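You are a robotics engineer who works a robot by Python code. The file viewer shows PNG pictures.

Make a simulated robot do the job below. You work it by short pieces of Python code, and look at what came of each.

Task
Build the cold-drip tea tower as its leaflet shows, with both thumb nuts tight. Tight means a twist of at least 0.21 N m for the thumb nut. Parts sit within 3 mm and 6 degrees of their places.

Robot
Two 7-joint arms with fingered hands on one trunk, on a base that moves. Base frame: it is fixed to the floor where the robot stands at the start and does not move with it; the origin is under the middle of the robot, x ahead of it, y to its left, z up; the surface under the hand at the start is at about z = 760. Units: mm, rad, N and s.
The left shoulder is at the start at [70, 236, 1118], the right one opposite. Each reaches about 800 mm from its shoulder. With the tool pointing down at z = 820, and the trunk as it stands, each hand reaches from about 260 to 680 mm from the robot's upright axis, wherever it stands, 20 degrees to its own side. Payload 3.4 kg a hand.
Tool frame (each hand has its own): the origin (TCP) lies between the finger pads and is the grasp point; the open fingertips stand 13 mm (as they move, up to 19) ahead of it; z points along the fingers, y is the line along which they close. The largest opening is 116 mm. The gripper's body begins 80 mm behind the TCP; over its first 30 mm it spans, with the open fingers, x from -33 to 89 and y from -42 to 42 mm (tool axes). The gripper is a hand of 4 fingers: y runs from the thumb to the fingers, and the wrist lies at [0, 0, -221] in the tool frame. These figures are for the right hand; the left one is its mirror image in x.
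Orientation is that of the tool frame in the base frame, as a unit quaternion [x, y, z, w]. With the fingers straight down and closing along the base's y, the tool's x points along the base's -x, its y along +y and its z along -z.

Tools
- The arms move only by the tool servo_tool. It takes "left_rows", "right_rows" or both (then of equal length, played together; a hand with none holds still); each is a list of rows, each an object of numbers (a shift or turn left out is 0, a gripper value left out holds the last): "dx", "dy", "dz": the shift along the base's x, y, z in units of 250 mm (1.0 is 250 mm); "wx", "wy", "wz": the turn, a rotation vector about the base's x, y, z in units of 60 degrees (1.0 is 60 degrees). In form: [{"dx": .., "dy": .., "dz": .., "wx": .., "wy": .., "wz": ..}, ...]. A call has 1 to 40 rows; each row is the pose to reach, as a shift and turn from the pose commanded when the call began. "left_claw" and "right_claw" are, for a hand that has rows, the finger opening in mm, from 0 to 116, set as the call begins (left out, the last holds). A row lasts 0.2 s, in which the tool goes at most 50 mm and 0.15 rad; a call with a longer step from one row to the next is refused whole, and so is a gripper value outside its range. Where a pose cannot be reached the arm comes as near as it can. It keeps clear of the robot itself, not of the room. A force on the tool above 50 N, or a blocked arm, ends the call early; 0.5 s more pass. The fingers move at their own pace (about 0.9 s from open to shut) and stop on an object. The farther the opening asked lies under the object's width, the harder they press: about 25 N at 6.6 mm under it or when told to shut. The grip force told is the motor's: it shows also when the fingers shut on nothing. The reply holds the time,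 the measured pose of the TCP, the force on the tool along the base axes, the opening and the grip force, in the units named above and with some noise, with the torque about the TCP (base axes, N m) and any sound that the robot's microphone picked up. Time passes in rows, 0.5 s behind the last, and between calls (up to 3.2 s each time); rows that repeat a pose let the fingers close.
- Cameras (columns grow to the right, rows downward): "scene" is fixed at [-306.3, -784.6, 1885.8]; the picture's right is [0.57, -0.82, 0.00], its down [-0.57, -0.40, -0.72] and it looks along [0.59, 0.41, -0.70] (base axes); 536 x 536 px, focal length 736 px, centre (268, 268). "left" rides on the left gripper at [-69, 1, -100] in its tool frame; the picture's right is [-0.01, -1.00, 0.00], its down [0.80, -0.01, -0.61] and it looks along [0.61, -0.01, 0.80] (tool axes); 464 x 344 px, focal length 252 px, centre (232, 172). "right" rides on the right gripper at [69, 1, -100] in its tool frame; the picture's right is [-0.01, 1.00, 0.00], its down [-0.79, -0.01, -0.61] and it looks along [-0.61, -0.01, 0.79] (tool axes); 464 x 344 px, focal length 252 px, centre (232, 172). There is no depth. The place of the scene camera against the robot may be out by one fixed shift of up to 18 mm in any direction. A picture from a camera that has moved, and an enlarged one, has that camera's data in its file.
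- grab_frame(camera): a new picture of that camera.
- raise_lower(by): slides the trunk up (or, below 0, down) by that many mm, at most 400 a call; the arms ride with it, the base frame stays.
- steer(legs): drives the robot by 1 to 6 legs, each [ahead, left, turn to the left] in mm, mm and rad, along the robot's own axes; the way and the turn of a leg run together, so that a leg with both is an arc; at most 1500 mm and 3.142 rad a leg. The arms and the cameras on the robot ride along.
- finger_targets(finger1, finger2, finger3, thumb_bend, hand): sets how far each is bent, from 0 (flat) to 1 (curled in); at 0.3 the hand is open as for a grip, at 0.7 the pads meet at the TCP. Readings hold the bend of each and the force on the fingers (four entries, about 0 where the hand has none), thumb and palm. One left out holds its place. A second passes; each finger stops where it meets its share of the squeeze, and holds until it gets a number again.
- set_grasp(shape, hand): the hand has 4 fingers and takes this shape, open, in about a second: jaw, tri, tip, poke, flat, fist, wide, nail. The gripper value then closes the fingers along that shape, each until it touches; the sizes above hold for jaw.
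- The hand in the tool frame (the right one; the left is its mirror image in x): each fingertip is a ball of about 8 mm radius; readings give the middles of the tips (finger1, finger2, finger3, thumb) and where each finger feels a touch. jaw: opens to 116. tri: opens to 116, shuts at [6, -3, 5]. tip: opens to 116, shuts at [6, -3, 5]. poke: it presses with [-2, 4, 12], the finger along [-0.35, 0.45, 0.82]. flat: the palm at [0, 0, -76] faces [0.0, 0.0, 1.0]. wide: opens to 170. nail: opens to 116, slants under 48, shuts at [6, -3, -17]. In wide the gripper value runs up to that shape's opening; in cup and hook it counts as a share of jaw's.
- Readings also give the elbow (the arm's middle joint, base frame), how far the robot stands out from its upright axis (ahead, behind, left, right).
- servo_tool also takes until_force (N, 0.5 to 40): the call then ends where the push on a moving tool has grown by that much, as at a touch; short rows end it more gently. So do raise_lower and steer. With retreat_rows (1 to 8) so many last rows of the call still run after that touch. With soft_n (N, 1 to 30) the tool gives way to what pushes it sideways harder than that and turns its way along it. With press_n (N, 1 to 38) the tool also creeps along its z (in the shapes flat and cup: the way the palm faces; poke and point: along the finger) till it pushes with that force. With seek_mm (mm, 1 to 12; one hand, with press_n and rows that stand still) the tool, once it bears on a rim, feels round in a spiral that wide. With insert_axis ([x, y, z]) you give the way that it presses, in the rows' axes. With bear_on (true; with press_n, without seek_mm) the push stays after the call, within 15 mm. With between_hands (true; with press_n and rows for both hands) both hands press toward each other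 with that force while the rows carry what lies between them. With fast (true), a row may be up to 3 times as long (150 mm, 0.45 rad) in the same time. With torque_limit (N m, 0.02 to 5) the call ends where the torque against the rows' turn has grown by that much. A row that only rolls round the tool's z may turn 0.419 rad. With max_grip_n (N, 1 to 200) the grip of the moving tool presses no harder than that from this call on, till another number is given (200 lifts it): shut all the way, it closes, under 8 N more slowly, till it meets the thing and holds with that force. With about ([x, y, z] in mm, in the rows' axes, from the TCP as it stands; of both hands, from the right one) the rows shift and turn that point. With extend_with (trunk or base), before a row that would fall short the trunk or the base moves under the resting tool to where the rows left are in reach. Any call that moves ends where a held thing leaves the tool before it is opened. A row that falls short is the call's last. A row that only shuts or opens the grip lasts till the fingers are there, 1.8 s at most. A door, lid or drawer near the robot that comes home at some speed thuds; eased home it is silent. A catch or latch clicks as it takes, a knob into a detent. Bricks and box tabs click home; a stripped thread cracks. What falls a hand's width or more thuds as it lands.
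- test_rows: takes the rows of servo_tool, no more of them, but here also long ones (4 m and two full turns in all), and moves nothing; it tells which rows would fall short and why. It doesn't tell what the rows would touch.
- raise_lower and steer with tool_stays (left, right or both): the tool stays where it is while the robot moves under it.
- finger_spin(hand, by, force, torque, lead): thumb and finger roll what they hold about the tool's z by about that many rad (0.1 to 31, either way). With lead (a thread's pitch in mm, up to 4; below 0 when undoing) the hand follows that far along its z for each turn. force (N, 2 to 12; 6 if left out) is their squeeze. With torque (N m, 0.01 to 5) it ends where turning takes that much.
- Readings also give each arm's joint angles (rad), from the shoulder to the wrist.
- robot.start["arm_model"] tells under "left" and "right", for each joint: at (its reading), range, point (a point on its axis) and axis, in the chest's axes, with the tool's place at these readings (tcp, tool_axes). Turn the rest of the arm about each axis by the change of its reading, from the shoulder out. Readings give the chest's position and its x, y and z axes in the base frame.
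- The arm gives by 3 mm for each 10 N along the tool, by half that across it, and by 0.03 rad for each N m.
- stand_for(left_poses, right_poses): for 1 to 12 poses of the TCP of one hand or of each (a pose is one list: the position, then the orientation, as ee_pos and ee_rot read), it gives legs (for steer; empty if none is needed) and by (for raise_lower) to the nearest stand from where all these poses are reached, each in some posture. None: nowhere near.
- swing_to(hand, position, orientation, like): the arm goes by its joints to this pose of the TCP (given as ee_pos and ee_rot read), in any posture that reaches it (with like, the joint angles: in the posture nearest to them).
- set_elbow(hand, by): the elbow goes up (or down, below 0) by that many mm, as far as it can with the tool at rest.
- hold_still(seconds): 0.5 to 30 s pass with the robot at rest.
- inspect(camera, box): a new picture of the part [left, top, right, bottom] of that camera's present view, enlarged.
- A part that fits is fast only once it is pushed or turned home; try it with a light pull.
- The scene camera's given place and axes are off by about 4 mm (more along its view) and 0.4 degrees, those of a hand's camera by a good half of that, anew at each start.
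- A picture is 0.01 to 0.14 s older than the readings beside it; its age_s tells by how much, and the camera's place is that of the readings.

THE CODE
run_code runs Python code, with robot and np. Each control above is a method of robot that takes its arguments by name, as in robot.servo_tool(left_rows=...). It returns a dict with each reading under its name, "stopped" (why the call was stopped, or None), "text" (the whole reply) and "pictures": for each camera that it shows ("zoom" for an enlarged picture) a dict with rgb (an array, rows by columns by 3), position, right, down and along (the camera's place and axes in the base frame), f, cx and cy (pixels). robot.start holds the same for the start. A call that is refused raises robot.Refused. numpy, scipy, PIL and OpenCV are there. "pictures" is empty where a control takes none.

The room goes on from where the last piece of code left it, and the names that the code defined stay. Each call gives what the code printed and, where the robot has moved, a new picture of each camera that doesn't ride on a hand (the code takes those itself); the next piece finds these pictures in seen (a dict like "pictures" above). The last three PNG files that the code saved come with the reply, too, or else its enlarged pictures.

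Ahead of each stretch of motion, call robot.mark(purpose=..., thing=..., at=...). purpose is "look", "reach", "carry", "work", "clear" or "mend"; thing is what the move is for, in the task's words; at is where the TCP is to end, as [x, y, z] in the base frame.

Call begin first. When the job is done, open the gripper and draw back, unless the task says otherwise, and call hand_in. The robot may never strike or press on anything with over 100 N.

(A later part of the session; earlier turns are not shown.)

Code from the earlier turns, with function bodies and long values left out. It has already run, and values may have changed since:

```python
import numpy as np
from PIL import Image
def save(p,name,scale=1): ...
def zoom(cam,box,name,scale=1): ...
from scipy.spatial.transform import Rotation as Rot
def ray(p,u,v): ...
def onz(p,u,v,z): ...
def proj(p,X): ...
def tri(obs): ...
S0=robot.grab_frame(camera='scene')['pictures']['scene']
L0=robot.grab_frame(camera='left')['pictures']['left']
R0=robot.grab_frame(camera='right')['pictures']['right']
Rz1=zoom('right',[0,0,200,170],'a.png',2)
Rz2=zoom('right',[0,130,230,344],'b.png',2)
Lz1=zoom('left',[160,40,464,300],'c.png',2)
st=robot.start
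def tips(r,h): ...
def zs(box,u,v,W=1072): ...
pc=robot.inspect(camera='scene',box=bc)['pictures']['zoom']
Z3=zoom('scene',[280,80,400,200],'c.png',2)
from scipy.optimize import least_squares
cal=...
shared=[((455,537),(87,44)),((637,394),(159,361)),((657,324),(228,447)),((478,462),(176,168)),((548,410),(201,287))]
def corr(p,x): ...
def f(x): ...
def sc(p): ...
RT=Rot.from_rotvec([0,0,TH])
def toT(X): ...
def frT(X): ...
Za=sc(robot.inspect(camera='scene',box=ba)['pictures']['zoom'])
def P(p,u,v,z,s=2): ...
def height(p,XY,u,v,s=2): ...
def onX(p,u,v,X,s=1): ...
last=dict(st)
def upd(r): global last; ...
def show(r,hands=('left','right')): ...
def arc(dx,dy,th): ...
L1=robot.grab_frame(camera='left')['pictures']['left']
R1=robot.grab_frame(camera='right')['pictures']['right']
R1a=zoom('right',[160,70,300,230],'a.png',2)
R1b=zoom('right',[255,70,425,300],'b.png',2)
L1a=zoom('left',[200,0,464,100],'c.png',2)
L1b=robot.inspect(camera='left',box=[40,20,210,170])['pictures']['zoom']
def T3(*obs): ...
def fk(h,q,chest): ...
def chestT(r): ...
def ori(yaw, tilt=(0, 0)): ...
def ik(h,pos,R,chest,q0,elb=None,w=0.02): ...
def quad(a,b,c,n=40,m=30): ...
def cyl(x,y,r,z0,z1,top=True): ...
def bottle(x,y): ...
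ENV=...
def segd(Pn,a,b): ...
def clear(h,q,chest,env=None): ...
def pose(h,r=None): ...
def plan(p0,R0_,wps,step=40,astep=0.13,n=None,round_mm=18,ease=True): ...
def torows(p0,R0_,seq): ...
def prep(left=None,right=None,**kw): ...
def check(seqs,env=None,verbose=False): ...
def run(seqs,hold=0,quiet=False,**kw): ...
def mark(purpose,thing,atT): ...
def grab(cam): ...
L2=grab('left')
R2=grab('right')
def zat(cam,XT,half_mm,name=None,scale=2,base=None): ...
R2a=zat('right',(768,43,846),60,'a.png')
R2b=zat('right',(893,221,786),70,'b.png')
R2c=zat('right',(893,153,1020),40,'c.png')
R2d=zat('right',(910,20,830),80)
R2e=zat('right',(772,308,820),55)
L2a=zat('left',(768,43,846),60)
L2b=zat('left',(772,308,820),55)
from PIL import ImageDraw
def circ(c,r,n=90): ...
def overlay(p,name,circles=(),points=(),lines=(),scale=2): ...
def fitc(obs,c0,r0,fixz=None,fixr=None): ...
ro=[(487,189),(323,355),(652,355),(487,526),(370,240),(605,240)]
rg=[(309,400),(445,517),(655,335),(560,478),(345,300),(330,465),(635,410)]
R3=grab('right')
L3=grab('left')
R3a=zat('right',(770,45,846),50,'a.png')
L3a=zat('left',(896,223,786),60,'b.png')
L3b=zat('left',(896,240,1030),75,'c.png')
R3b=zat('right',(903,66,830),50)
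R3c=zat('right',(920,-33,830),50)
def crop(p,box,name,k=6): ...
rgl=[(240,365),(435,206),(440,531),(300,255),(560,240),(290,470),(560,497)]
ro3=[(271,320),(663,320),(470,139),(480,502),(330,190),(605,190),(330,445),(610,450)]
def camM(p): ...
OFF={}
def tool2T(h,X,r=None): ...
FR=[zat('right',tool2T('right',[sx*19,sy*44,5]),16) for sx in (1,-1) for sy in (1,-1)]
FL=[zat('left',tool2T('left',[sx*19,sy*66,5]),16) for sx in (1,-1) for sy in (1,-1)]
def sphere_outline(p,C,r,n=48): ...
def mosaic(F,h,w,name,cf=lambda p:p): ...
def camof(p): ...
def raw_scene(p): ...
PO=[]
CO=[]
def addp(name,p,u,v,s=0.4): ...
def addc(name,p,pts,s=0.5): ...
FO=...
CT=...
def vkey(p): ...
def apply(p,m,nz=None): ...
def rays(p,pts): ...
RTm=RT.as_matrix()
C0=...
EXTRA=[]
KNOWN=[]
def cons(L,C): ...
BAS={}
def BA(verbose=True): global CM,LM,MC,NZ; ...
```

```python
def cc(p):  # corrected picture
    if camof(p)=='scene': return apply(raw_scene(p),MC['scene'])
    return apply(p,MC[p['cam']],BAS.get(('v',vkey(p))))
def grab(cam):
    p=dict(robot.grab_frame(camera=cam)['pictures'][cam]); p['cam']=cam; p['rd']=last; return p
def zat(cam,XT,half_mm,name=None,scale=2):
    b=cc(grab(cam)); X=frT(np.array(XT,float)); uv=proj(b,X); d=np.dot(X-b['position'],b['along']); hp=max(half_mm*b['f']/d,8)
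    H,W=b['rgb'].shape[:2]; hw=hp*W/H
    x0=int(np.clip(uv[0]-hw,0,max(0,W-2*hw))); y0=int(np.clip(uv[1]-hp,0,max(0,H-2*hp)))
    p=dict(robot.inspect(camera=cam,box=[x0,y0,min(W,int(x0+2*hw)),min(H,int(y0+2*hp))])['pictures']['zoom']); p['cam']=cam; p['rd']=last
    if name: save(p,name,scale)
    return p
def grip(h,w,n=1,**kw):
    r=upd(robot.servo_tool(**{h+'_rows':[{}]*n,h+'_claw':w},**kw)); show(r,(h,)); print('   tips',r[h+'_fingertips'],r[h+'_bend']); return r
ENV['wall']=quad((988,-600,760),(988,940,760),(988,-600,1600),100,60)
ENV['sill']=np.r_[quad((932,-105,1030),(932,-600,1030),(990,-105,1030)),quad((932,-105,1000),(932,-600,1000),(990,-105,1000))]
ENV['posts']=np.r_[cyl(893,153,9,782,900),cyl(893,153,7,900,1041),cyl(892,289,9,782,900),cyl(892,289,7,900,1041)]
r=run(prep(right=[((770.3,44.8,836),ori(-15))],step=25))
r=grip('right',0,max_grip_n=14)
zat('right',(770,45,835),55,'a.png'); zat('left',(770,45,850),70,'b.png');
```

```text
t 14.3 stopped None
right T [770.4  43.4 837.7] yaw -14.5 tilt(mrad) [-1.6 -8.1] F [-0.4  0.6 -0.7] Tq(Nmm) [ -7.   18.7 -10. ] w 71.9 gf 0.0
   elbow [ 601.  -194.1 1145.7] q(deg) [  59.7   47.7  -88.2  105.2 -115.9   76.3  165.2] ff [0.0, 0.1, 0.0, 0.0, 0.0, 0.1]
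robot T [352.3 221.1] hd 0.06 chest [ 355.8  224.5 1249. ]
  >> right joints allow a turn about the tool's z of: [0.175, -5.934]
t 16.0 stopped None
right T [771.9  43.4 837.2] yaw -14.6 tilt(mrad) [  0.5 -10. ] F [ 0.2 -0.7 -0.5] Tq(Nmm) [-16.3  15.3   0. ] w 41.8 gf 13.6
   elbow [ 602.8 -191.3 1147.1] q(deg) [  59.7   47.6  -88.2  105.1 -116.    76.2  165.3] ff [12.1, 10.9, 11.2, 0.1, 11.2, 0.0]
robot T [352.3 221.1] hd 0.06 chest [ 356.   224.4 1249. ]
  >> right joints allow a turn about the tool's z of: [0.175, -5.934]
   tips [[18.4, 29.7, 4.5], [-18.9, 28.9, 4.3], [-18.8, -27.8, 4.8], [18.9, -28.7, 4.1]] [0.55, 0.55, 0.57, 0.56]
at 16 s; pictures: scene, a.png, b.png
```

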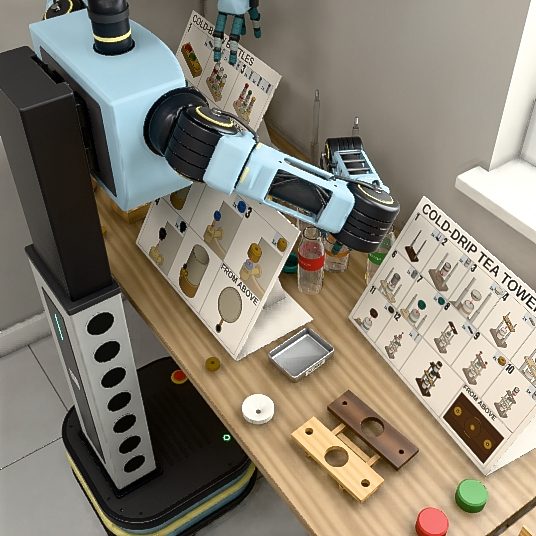

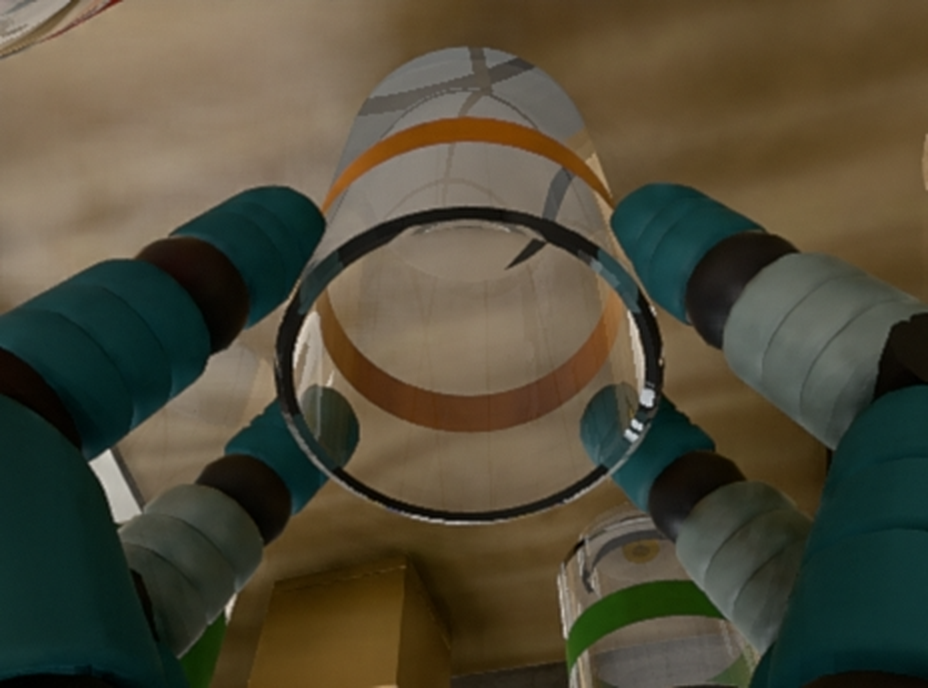

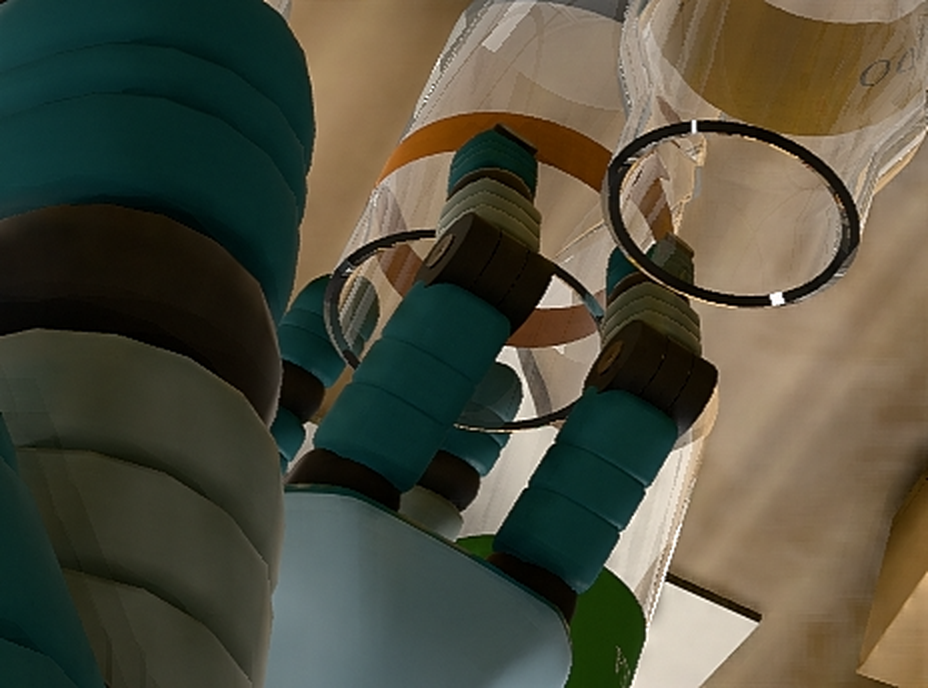

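```python
BP={}
def base(h): return BP.get(h) or pose(h)
def prep(left=None,right=None,**kw):
    seqs={}
    for h,w in (('left',left),('right',right)):
        if w: seqs[h]=plan(*base(h),w,**kw)
    n=max(len(s) for s in seqs.values())
    for h,w in (('left',left),('right',right)):
        if w and len(seqs[h])<n: seqs[h]=plan(*base(h),w,**{**kw,'n':n})
    return seqs
def run(seqs,hold=0,quiet=False,alpha=0.3,**kw):
    args={}
    for h,s in seqs.items():
        rows=torows(*base(h),s); args[h+'_rows']=rows+[rows[-1]]*hold
    r=upd(robot.servo_tool(**args,**kw))
    for h,s in seqs.items():
        pm,Rm=pose(h); pt,Rt=s[-1]
        if r['stopped'] or 'press_n' in kw or 'soft_n' in kw or np.linalg.norm(pm-pt)>6: BP.pop(h,None)
        else: BP[h]=(pt+alpha*(pm-pt),Rot.from_rotvec(alpha*(Rm*Rt.inv()).as_rotvec())*Rt)
    if not quiet: show(r,tuple(seqs))
    return r
def nudge(h,d=(0,0,0),w=(0,0,0),n=2,hold=0,**kw):
    """relative move (table frame, mm and mrad)"""
    p,R=base(h); seq=[(p+np.array(d,float)*(i+1)/n,Rot.from_rotvec(np.array(w)*1e-3*(i+1)/n)*R) for i in range(n)]
    return run({h:seq},hold=hold,**kw)
HELD={'left':None,'right':None}; WID={'left':116,'right':42}
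def clear(h,q,chest,env=None):
    p,Rm,pts=fk(h,q,chest); sx=1 if h=='right' else -1; T=lambda *v:p+Rm@np.array(v,float)
    caps={'upper':(pts[1],pts[3],50),'fore':(pts[3],pts[5],45),'wrist':(pts[5],T(0,0,-130),42),'palmA':(T(12,-21,-100),T(12,21,-100),24),'palmB':(T(-12,-21,-100),T(-12,21,-100),24),'cam':(T(sx*75,0,-107),T(sx*72,0,-105),17),'brk':(T(sx*72,0,-110),T(sx*35,0,-140),10)}
    w=WID[h]/2+8
    for a in (-19,19):
        for b in (-1,1):
            caps['kn%d%d'%(a,b)]=(T(a,b*56,-39),T(a,b*28,-80),13); caps['f%d%d'%(a,b)]=(T(a,b*56,-39),T(a,b*w,5),9)
    if HELD[h]:
        for i,(a,b,rr) in enumerate(HELD[h]): caps['held%d'%i]=(T(*a),T(*b),rr)
    out=[]
    for e,Pn in (env or ENV).items():
        for k,(a,b,rr) in caps.items(): out.append((round(segd(Pn,a,b)-rr),k,e))
    return sorted(out)[:3]
def check(seqs,env=None,verbose=False,test=True):
    ch=chestT(last)
    for h,s in seqs.items():
        q=np.array(last[h+'_joint angles']); worst=[]; pc_=None
        p_,_,_=fk(h,q,ch); ch2=(ch[0]+pose(h)[0]-p_,ch[1])
        for i,(p,R) in enumerate(s):
            q,e,pts=ik(h,p,R,ch2,q); c=clear(h,q,ch2,env); worst.append((c[0],i,round(e,1)))
            if verbose: print(i,p,np.degrees(q).round(),pts[3].round(),c,round(e,1))
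        print(h,len(s),'rows; min clear',sorted(worst)[:3],'max err',max(w[2] for w in worst),'end q',np.degrees(q).round(),'elbow',pts[3].round())
    if test:
        t=robot.test_rows(**{h+'_rows':torows(*base(h),s) for h,s in seqs.items()}); print('test:',[l for l in t['text'].split('\n') if 'fingertips' not in l])
HELD['right']=[((0,0,0),(0,0,60),31)]
p,R=pose('right'); BP['right']=(np.array([771,44,836.8]),ori(-14.8,(-0.3,0)))
sq=prep(right=[((771,44,1000),ori(-5)),((795,205,1030),ori(45)),((892.5,221,1030),ori(55)),((892.5,221,884),None)])
check(sq,verbose=True)
```

```text
0 [771.   44.  856.1] [  61.   49.  -87.  107. -114.   78.  165.] [ 605. -199. 1152.] [(10, 'kn-19-1', 'gbottle'), (14, 'f-19-1', 'gbottle'), (25, 'kn19-1', 'red')] 0.0
1 [771.   44.  894.8] [  65.   51.  -85.  111. -110.   82.  163.] [ 605. -206. 1167.] [(19, 'kn-19-1', 'gbottle'), (22, 'f-19-1', 'gbottle'), (29, 'f19-1', 'red')] 0.0
2 [771.   44.  933.4] [  68.   52.  -83.  115. -106.   87.  161.] [ 606. -211. 1181.] [(34, 'held0', 'red'), (37, 'f-19-1', 'gbottle'), (39, 'f19-1', 'red')] 0.0
3 [771.   44.3 971.7] [  72.   53.  -80.  117. -102.   91.  160.] [ 608. -213. 1194.] [(39, 'held0', 'red'), (47, 'held0', 'gbottle'), (59, 'f-19-1', 'gbottle')] 0.0
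4 [772.2  52.3 998.5] [ 75.  51. -78. 117. -99.  94. 157.] [ 615. -208. 1203.] [(48, 'held0', 'red'), (60, 'held0', 'gbottle'), (71, 'held0', 'yellow')] 0.0
5 [ 775.4   73.6 1005.5] [ 76.  47. -78. 115. -98.  95. 153.] [ 630. -193. 1203.] [(52, 'held0', 'yellow'), (61, 'held0', 'red'), (80, 'held0', 'gbottle')] 0.0
6 [ 778.9   96.8 1009.8] [ 77.  42. -79. 112. -98.  96. 148.] [ 644. -175. 1204.] [(33, 'held0', 'yellow'), (77, 'held0', 'red'), (82, 'f-191', 'yellow')] 0.0
7 [ 782.3  120.  1014.2] [ 78.  37. -79. 110. -98.  97. 142.] [ 657. -156. 1205.] [(18, 'held0', 'yellow'), (77, 'held0', 'posts'), (83, 'f-191', 'yellow')] 0.0
8 [ 785.8  143.2 1018.5] [ 79.  33. -79. 107. -97.  97. 137.] [ 669. -137. 1207.] [(11, 'held0', 'yellow'), (66, 'f-19-1', 'posts'), (66, 'kn-19-1', 'posts')] 0.0
9 [ 789.2  166.3 1022.8] [ 80.  28. -80. 103. -97.  97. 131.] [ 679. -116. 1210.] [(15, 'held0', 'yellow'), (46, 'kn-19-1', 'posts'), (48, 'f-19-1', 'posts')] 0.0
10 [ 793.2  189.3 1027. ] [ 81.  23. -80.  99. -97.  97. 125.] [ 687.  -94. 1213.] [(19, 'held0', 'yellow'), (36, 'kn-19-1', 'posts'), (40, 'f-19-1', 'posts')] 0.0
11 [ 809.9  206.  1029.7] [ 82.  19. -81.  92. -97.  97. 116.] [ 693.  -74. 1217.] [(26, 'held0', 'yellow'), (31, 'kn-19-1', 'posts'), (34, 'f-19-1', 'posts')] 0.0
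12 [ 845.8  213.3 1030. ] [ 83.  14. -81.  81. -97.  96. 106.] [ 698.  -51. 1221.] [(16, 'f19-1', 'posts'), (17, 'kn19-1', 'posts'), (30, 'kn-19-1', 'posts')] 0.0
13 [ 880.3  219.  1026.3] [ 84.   9. -81.  69. -98.  95.  95.] [ 701.  -26. 1225.] [(12, 'f19-1', 'posts'), (19, 'kn19-1', 'posts'), (29, 'f-191', 'posts')] 0.0
14 [892.1 220.9 999.6] [ 82.   7. -83.  63. -99.  92.  91.] [ 700.  -16. 1215.] [(18, 'kn19-1', 'posts'), (19, 'kn-191', 'posts'), (20, 'f19-1', 'posts')] 0.0
15 [892.5 221.  961.3] [  79.    6.  -85.   62. -101.   88.   90.] [ 697.  -13. 1198.] [(16, 'kn-191', 'posts'), (16, 'kn19-1', 'posts'), (20, 'f-191', 'posts')] 0.0
16 [892.5 221.  922.7] [  76.    5.  -87.   59. -103.   84.   89.] [ 694.   -7. 1181.] [(16, 'kn-191', 'posts'), (16, 'kn19-1', 'posts'), (16, 'palmA', 'posts')] 0.0
17 [892.5 221.  895.6] [  73.    4.  -88.   56. -104.   81.   88.] [ 690.   -1. 1170.] [(16, 'kn-191', 'posts'), (16, 'kn19-1', 'posts'), (16, 'palmA', 'posts')] 0.0
18 [892.5 221.  884. ] [  72.    3.  -89.   54. -105.   80.   87.] [ 689.    2. 1165.] [(16, 'kn-191', 'posts'), (16, 'kn19-1', 'posts'), (16, 'palmA', 'posts')] 0.0
right 19 rows; min clear [((10, 'kn-19-1', 'gbottle'), 0, np.float64(0.0)), ((11, 'held0', 'yellow'), 8, np.float64(0.0)), ((12, 'f19-1', 'posts'), 13, np.float64(0.0))] max err 0.0 end q [  72.    3.  -89.   54. -105.   80.   87.] elbow [ 689.    2. 1165.]
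test: ['every row is in reach']
at 16 s; pictures: scene
```

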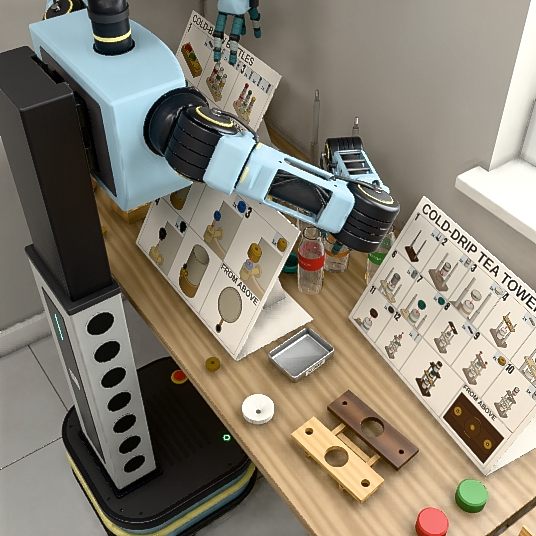

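```python
sq=prep(right=[((771,44,1015),ori(-8)),((805,200,1070),ori(42)),((892.5,221,1070),ori(55)),((892.5,221,1020),None)],step=38)
mark('carry','orange-banded glass',(892.5,221,858))
r=run(sq)
R4=grab('right'); save(R4,'r.png',2); L4=grab('left'); save(L4,'l.png',2)
R4a=zat('right',(892.5,221,850),70,'a.png')
```

```text
t 21.2 stopped None
right T [ 892.   221.2 1020.3] yaw 55.0 tilt(mrad) [0. 0.] F [-0.   0.3 -0.3] Tq(Nmm) [  5.9  12.9 -20. ] w 41.0 gf 13.9
   elbow [ 698.4  -19.6 1223.7] q(deg) [ 84.6   7.2 -81.9  64.5 -98.2  94.3  91.8] ff [14.3, 13.9, 14.3, 0.1, 13.5, 0.0]
robot T [352.3 221.1] hd 0.06 chest [ 357.2  223.8 1246.7]
  >> right joints allow a turn about the tool's z of: [1.396, -4.538]
at 21 s; pictures: scene, r.png, l.png, a.png
```

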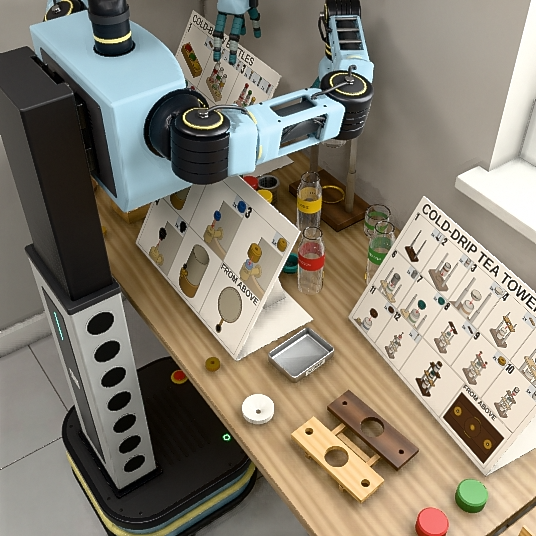

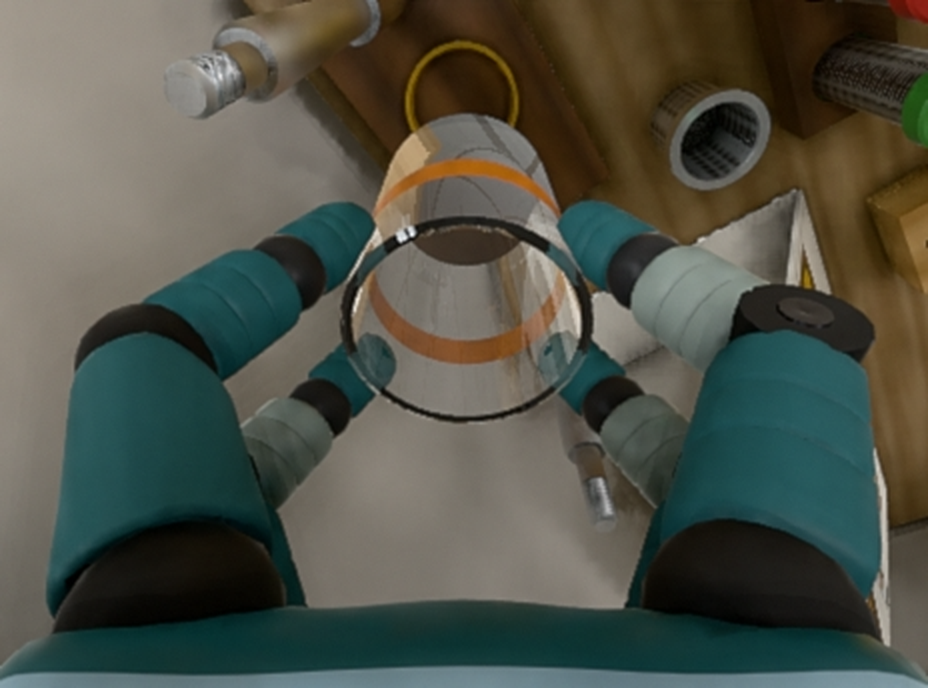

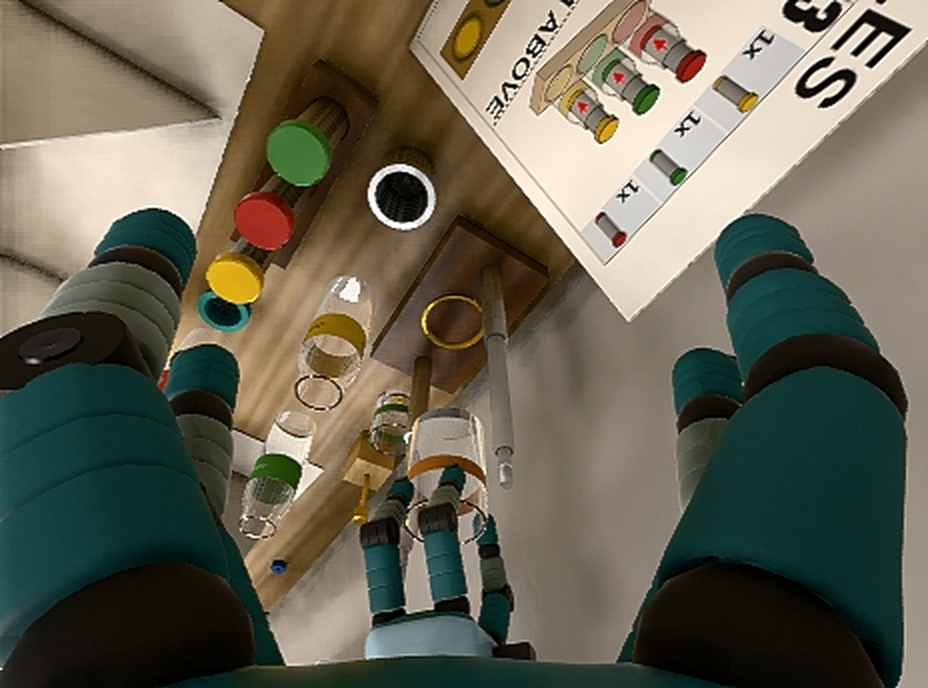

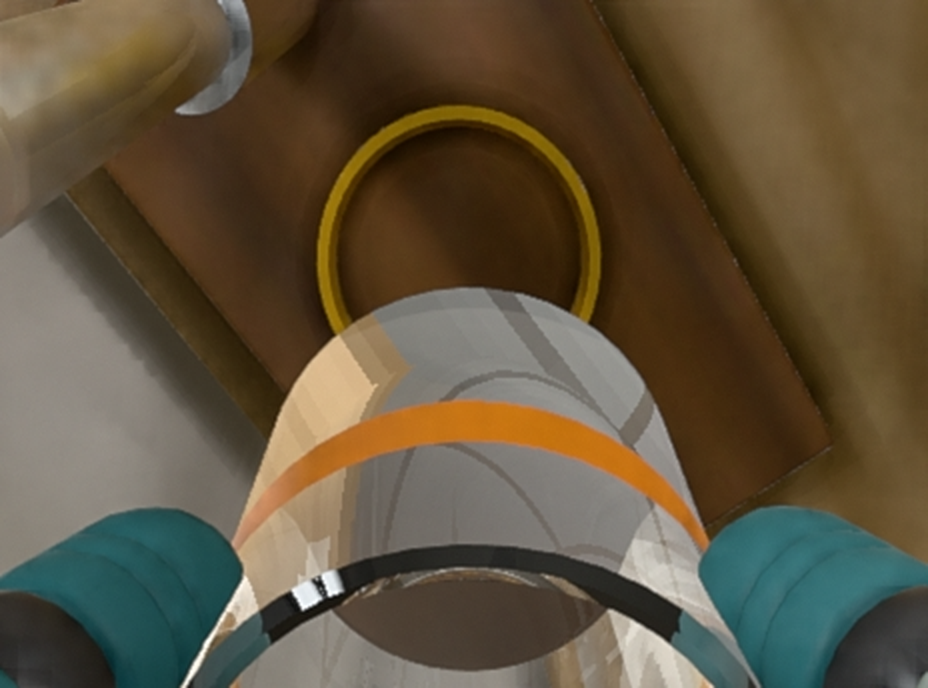

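```python
R4b=zat('right',LM['tipR']-[0,0,12],22,'a.png'); R4c=zat('right',LM['tipL']-[0,0,12],22,'b.png'); L4a=zat('left',(892.5,221,985),62,'c.png')
R4d=zat('right',(892.5,221,1015),45)
```

```text
at 21 s; pictures: a.png, b.png, c.png
```

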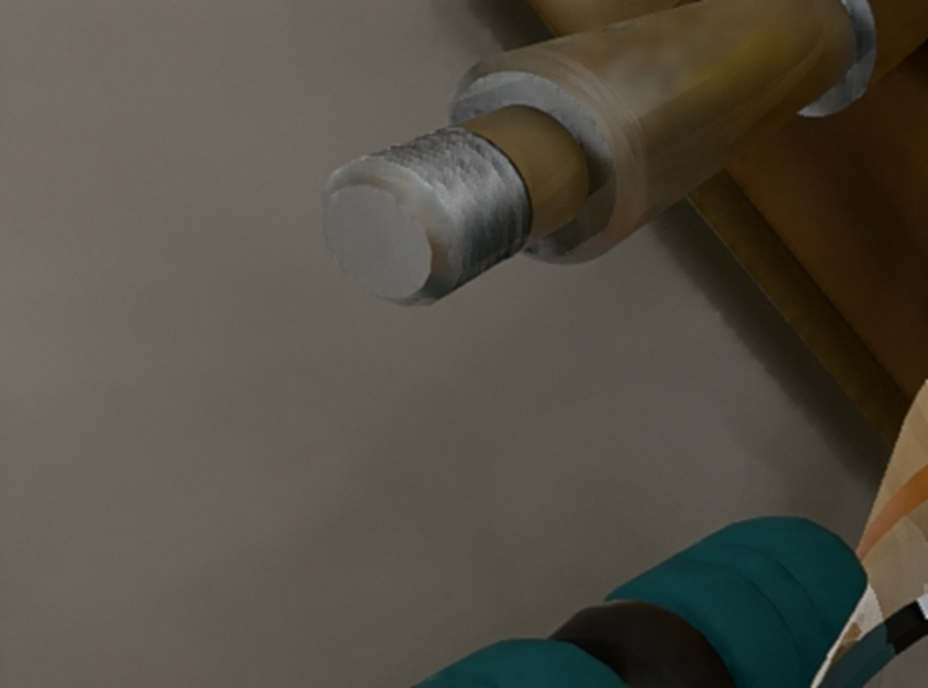

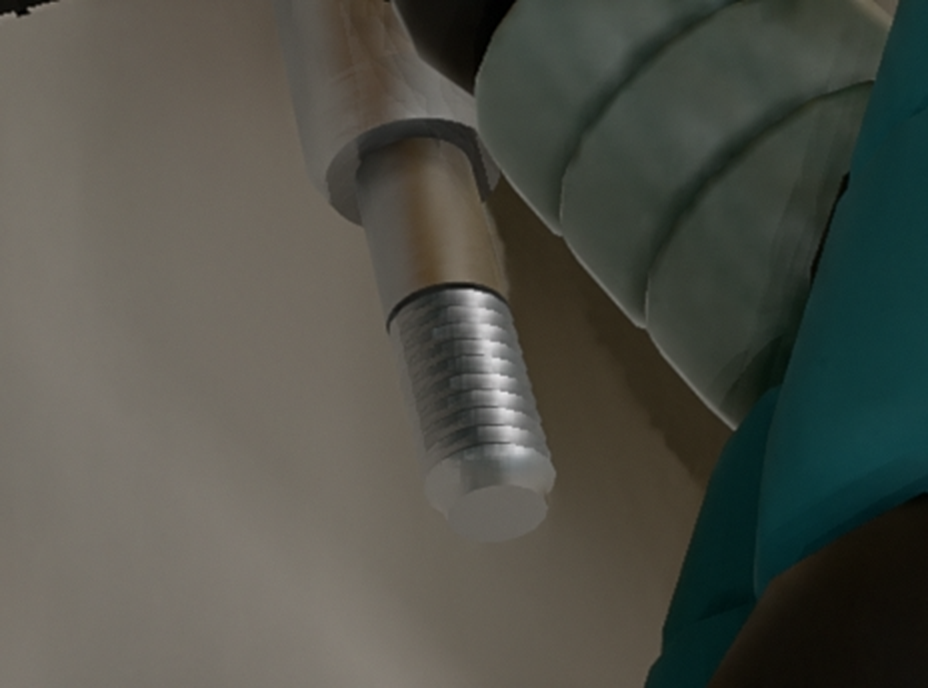

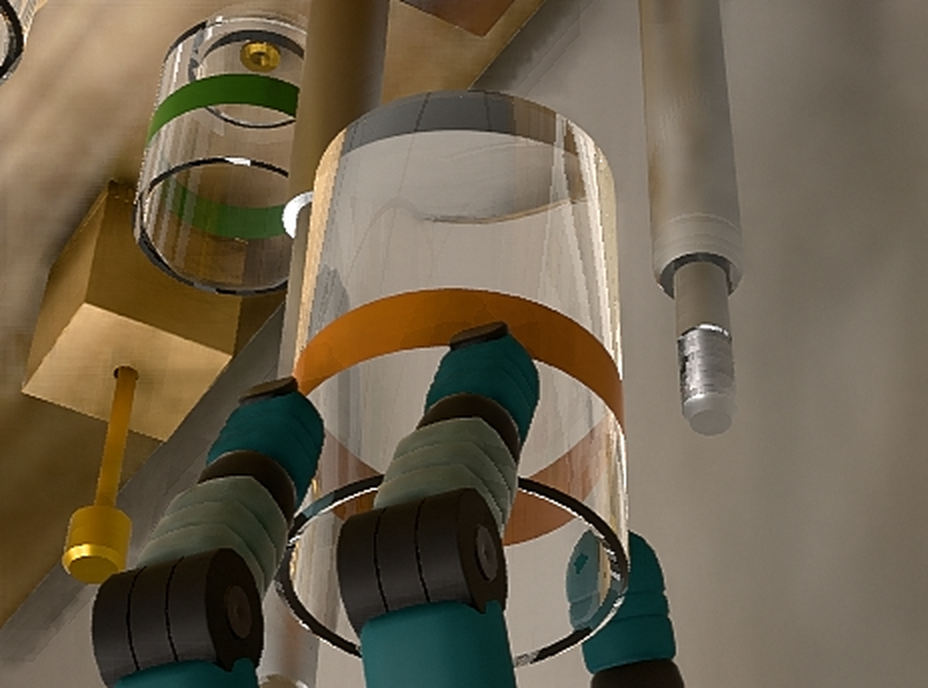

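```python
addp('tipR',R4b,377,241,0.25); addp('tipL',R4c,496,514,0.25); addp('sh2L',R4c,409,172,0.3); addp('sh2R',R4b,533,165,0.4)
addp('tipL',L4a,708,422); addp('sh2L',L4a,699,276)
addc('ring',R4a,[(317,255),(457,104),(601,255),(355,152),(560,148),(335,335),(589,323)])
C0['g1']=(892.5,221,946,28.9)
addc('g1',R4a,[(475,287),(375,313),(575,316),(310,365),(635,370)]); addc('g1',L4a,[(465,90),(385,103),(550,110),(330,145),(605,160)])
BA()
```

```text
cost 42.04618618458343 363 r [8.]
scene [ -5.4  -2.5 -15.4   3.7  -3.    6.1]
left [ 2.5 -2.3  2.9  1.2 -0.6 -1.6]
right [-0.5  1.  -1.6  0.3  1.  -0.5]
left [ 741.  349. 1311.] [-0.2  0.3 -0.   0.3  0.2 -0. ]
left [ 735.  484. 1231.] [ 0.6 -0.2  0.1 -0.8 -0.5 -0.2]
left [ 736.  485. 1232.] [-0.1  0.3 -0.5  0.4  0.1  0.1]
left [ 875.  349. 1312.] [ 0.5  0.  -0.4  0.1 -1.1  0.3]
right [ 344.  -69. 1115.] [ 0.2 -0.   0.1 -0.1 -0.2  0.2]
right [ 519.   36. 1246.] [ 0.3  0.3  0.3  0.6 -0.2  0.2]
right [ 653.   40. 1246.] [-0.6 -1.  -0.9 -0.6  0.9 -0.1]
right [703.  64. 989.] [-0.1 -0.5  0.3 -0.3  0.  -0.3]
right [ 851.  164. 1120.] [-0.4  0.4  0.4  0.5  0.3  0.3]
{'bc1': [892.7, -10.0, 810.7], 'bc2': [894.4, -59.2, 810.8], 'bc3': [941.9, -8.1, 810.7], 'bc4': [943.7, -57.3, 810.7], 'blk': [917.9, -33.6, 810.7], 'grim': [904.8, 67.1, 833.0], 'ndl': [918.6, -31.1, 879.2], 'sh0': [450.5, -279.6, 783.7], 'sh1': [540.0, -269.2, 783.9], 'sh1L': [892.2, 288.6, 899.6], 'sh1R': [893.4, 152.9, 899.6], 'sh2': [565.0, -249.7, 784.1], 'sh2L': [892.3, 288.7, 1015.0], 'sh2R': [893.4, 153.0, 1015.0], 'sh3': [475.9, -259.4, 783.4], 'sh4': [510.6, -255.5, 782.2], 'teal': [682.0, 95.4, 780.7], 'tipL': [892.3, 288.7, 1041.3], 'tipR': [893.4, 153.0, 1041.3], 'yinf': [693.0, 214.1, 878.2]}
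{'bask': [779.3, 321.3, 814.4, 27.9], 'g1': [890.1, 220.3, 947.1, 28.7], 'grimc': [905.1, 67.0, 833.0, 27.7], 'obot': [770.5, 44.5, 762.5, 29.0], 'orim': [770.5, 44.5, 844.6, 28.9], 'ring': [893.0, 221.0, 791.2, 34.1]}
big: [('tipR', 'right', [0.5, 1.4]), ('blk', 'right', [0.3, -1.7]), ('ndl', 'right', [-0.0, 1.3])]
at 21 s; pictures: none, as the robot has not moved
```

```python
r=run(prep(right=[((894.7,222,990),ori(55)),((894.7,222,872),None)],step=30))
R5=grab('right'); save(R5,'r.png',2)
R5a=zat('right',(893,221,795),50,'a.png'); L5a=zat('left',(893,221,800),55,'b.png')
```

```text
t 23.3 stopped None
right T [893.9 223.3 872.8] yaw 55.0 tilt(mrad) [-2.8  0.4] F [-0.3 -0.  -1.5] Tq(Nmm) [-51.4  23.5 -30. ] w 40.7 gf 13.8
   elbow [ 685.8    6.  1161.4] q(deg) [  71.6    2.   -89.2   52.  -104.9   78.8   86.7] ff [14.3, 13.9, 14.2, 0.1, 13.7, 0.0]
robot T [352.3 221.1] hd 0.06 chest [ 357.   223.9 1246.7]
  >> right joints allow a turn about the tool's z of: [1.571, -4.363]
at 23 s; pictures: scene, r.png, a.png, b.png
```

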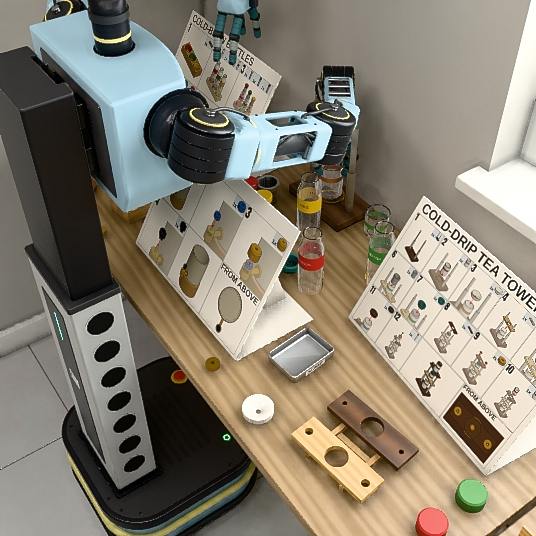

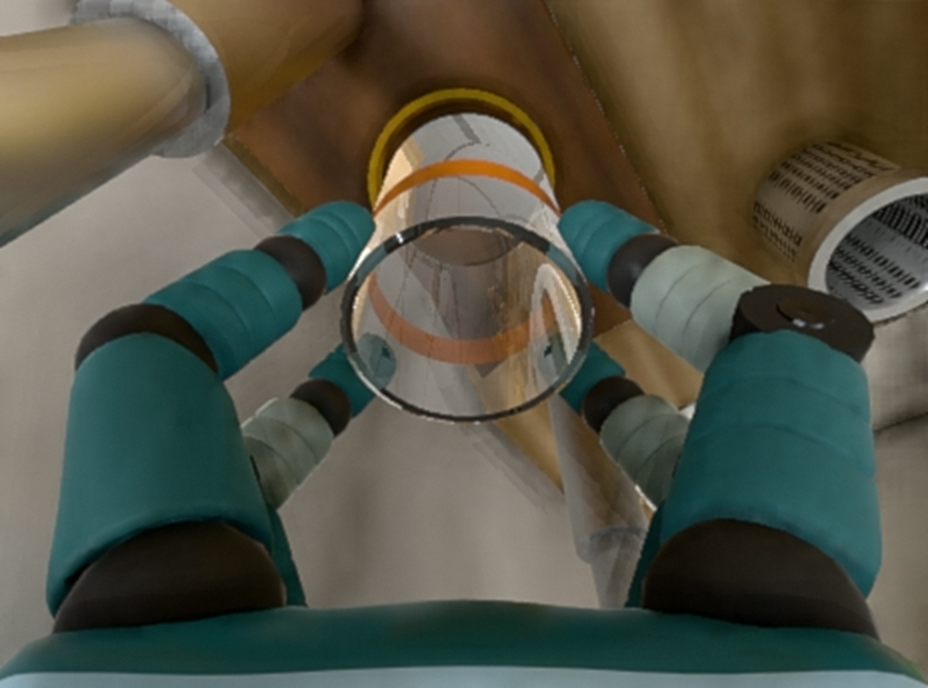

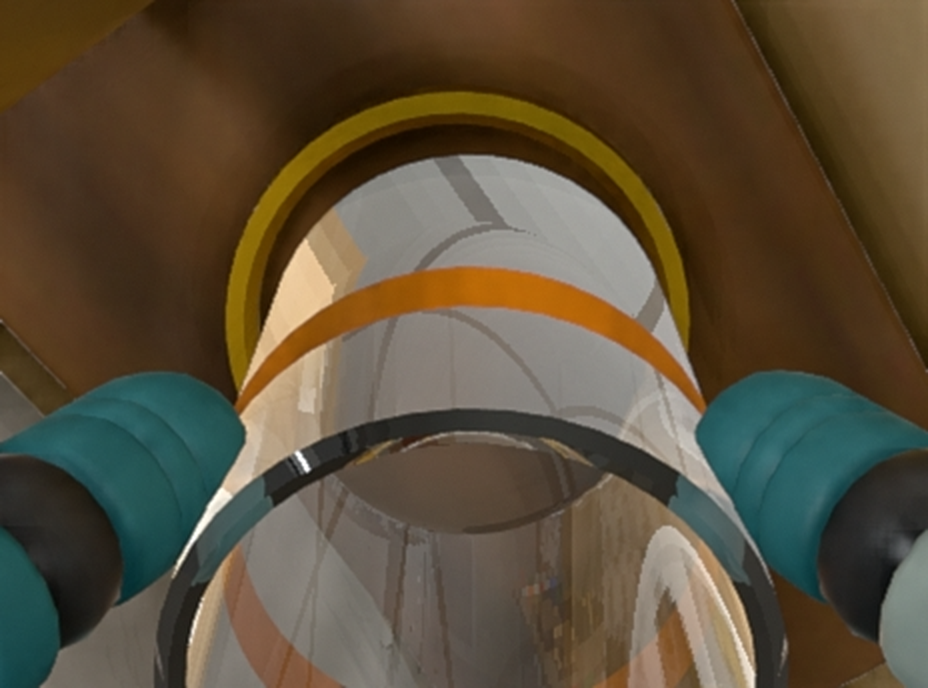

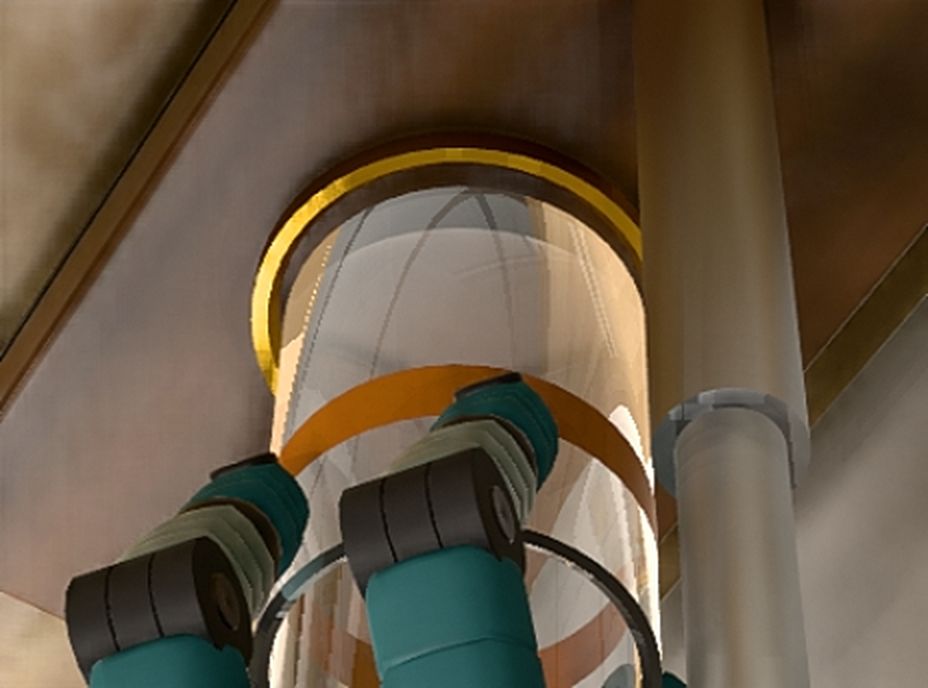

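```python
def rel(obs_t,obs_o,tgt,c0,r0,fixr=None):
    """object circle relative to a known target circle, using the same pictures (each picture is re-aimed on the target)"""
    obs=[]
    for (p,pt),(p2,po) in zip(obs_t,obs_o):
        q=cc(p); x=fitc([(q,pt)],tgt[:3],tgt[3],fixz=tgt[2],fixr=tgt[3]); q2=dict(cc(p2)); q2['position']=q2['position']+frT([tgt[0]-x[0],tgt[1]-x[1],0]); obs.append((q2,po))
    x=fitc(obs,c0,r0,fixr=fixr); print('offset from target',np.round(x[:3]-np.array(tgt[:3]),2).tolist()); return x
x=rel([(R5a,[(225,315),(455,91),(689,310),(290,165),(625,160),(235,385)]),(L5a,[(251,305),(455,147),(320,195),(600,190),(268,385)])],
      [(R5a,[(467,154),(335,205),(600,203),(385,171),(550,171),(290,260)]),(L5a,[(465,186),(370,207),(560,208),(320,245),(610,245)])],CM['ring'],(893,221,799),28.8,fixr=28.8)
```

```text
circle [894.55, 221.18, 791.22, 34.13] rms 0.14
circle [893.2, 219.64, 791.22, 34.13] rms 0.22
circle [892.6, 222.73, 796.27, 28.8] rms 0.08
offset from target [-0.4, 1.75, 5.05]
at 23 s; pictures: none, as the robot has not moved
```

```python
def lower(h,d0,dz,step=3,F=3,**kw):
    p,R=base(h); n=int(np.ceil(dz/step)); d0=np.array([d0[0],d0[1],0.])
    seq=[(p+d0*min(1,(i+1)/1)+np.array([0,0,-dz*(i+0.5 if i==0 and n>1 else i+1)/n]),R) for i in range(n)]
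    return run({h:seq},until_force=F,**kw)
r=lower('right',(0.3,-1.5),18,step=2,F=3)
R6a=zat('right',(893,221,795),50,'a.png'); L6a=zat('left',(893,221,800),55,'b.png')
```

```text
t 25.2 stopped stopped in row 7 (right hand): the force on the tool changed by as much as was asked; the commanded pose now lies on the row's line, as far along as the tool got
right T [894.6 220.8 863.4] yaw 55.0 tilt(mrad) [-2.8  0.4] F [-0.4  0.4  0.6] Tq(Nmm) [-15.3 -16.3  30. ] w 40.7 gf 14.0
   elbow [ 683.     8.5 1157.3] q(deg) [  70.9    1.7  -89.5   50.8 -105.1   77.9   85.9] ff [14.4, 14.3, 14.2, 0.0, 13.6, 0.0]
robot T [352.3 221.1] hd 0.06 chest [ 357.   224.1 1246.7]
  >> right joints allow a turn about the tool's z of: [1.571, -4.363]
  >> stopped in row 7 (right hand): the force on the tool changed by as much as was asked; the commanded pose now lies on the row's line, as far along as the tool got
at 25 s; pictures: scene, a.png, b.png
```

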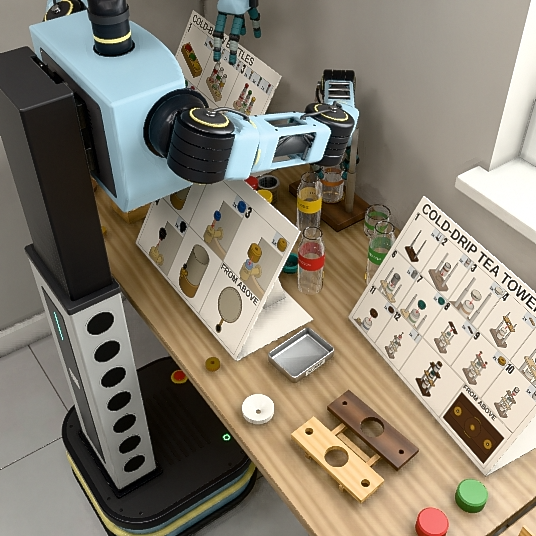

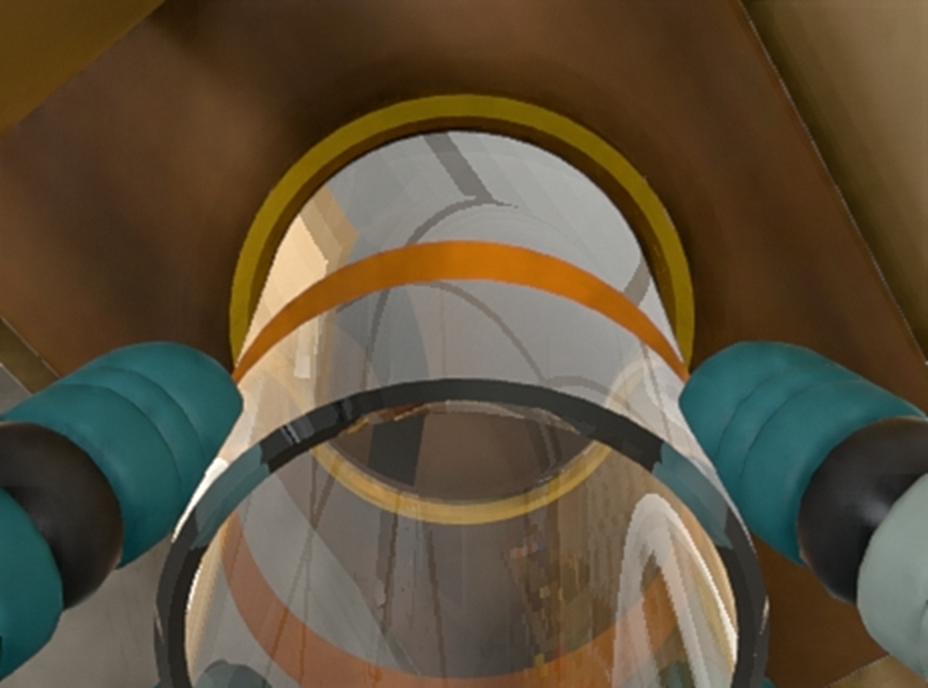

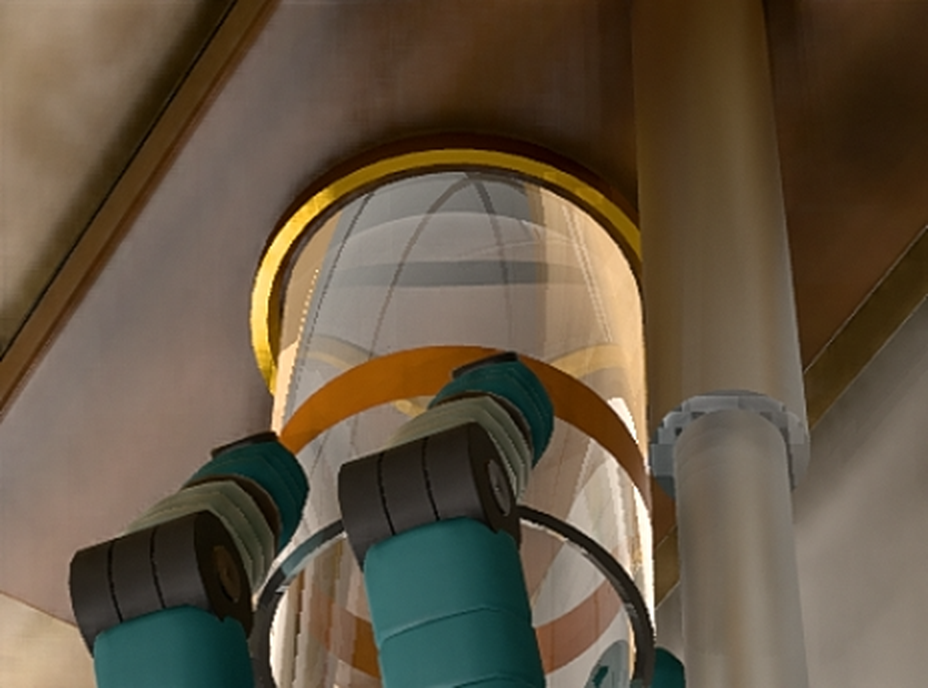

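```python
Sf=zat('scene',(408,-181,775),45,'a.png'); Ss=zat('scene',(503,-341,782),125,'b.png'); Sn=zat('scene',(394,-43,768),30,'c.png')
```

```text
at 25 s; pictures: a.png, b.png, c.png
```

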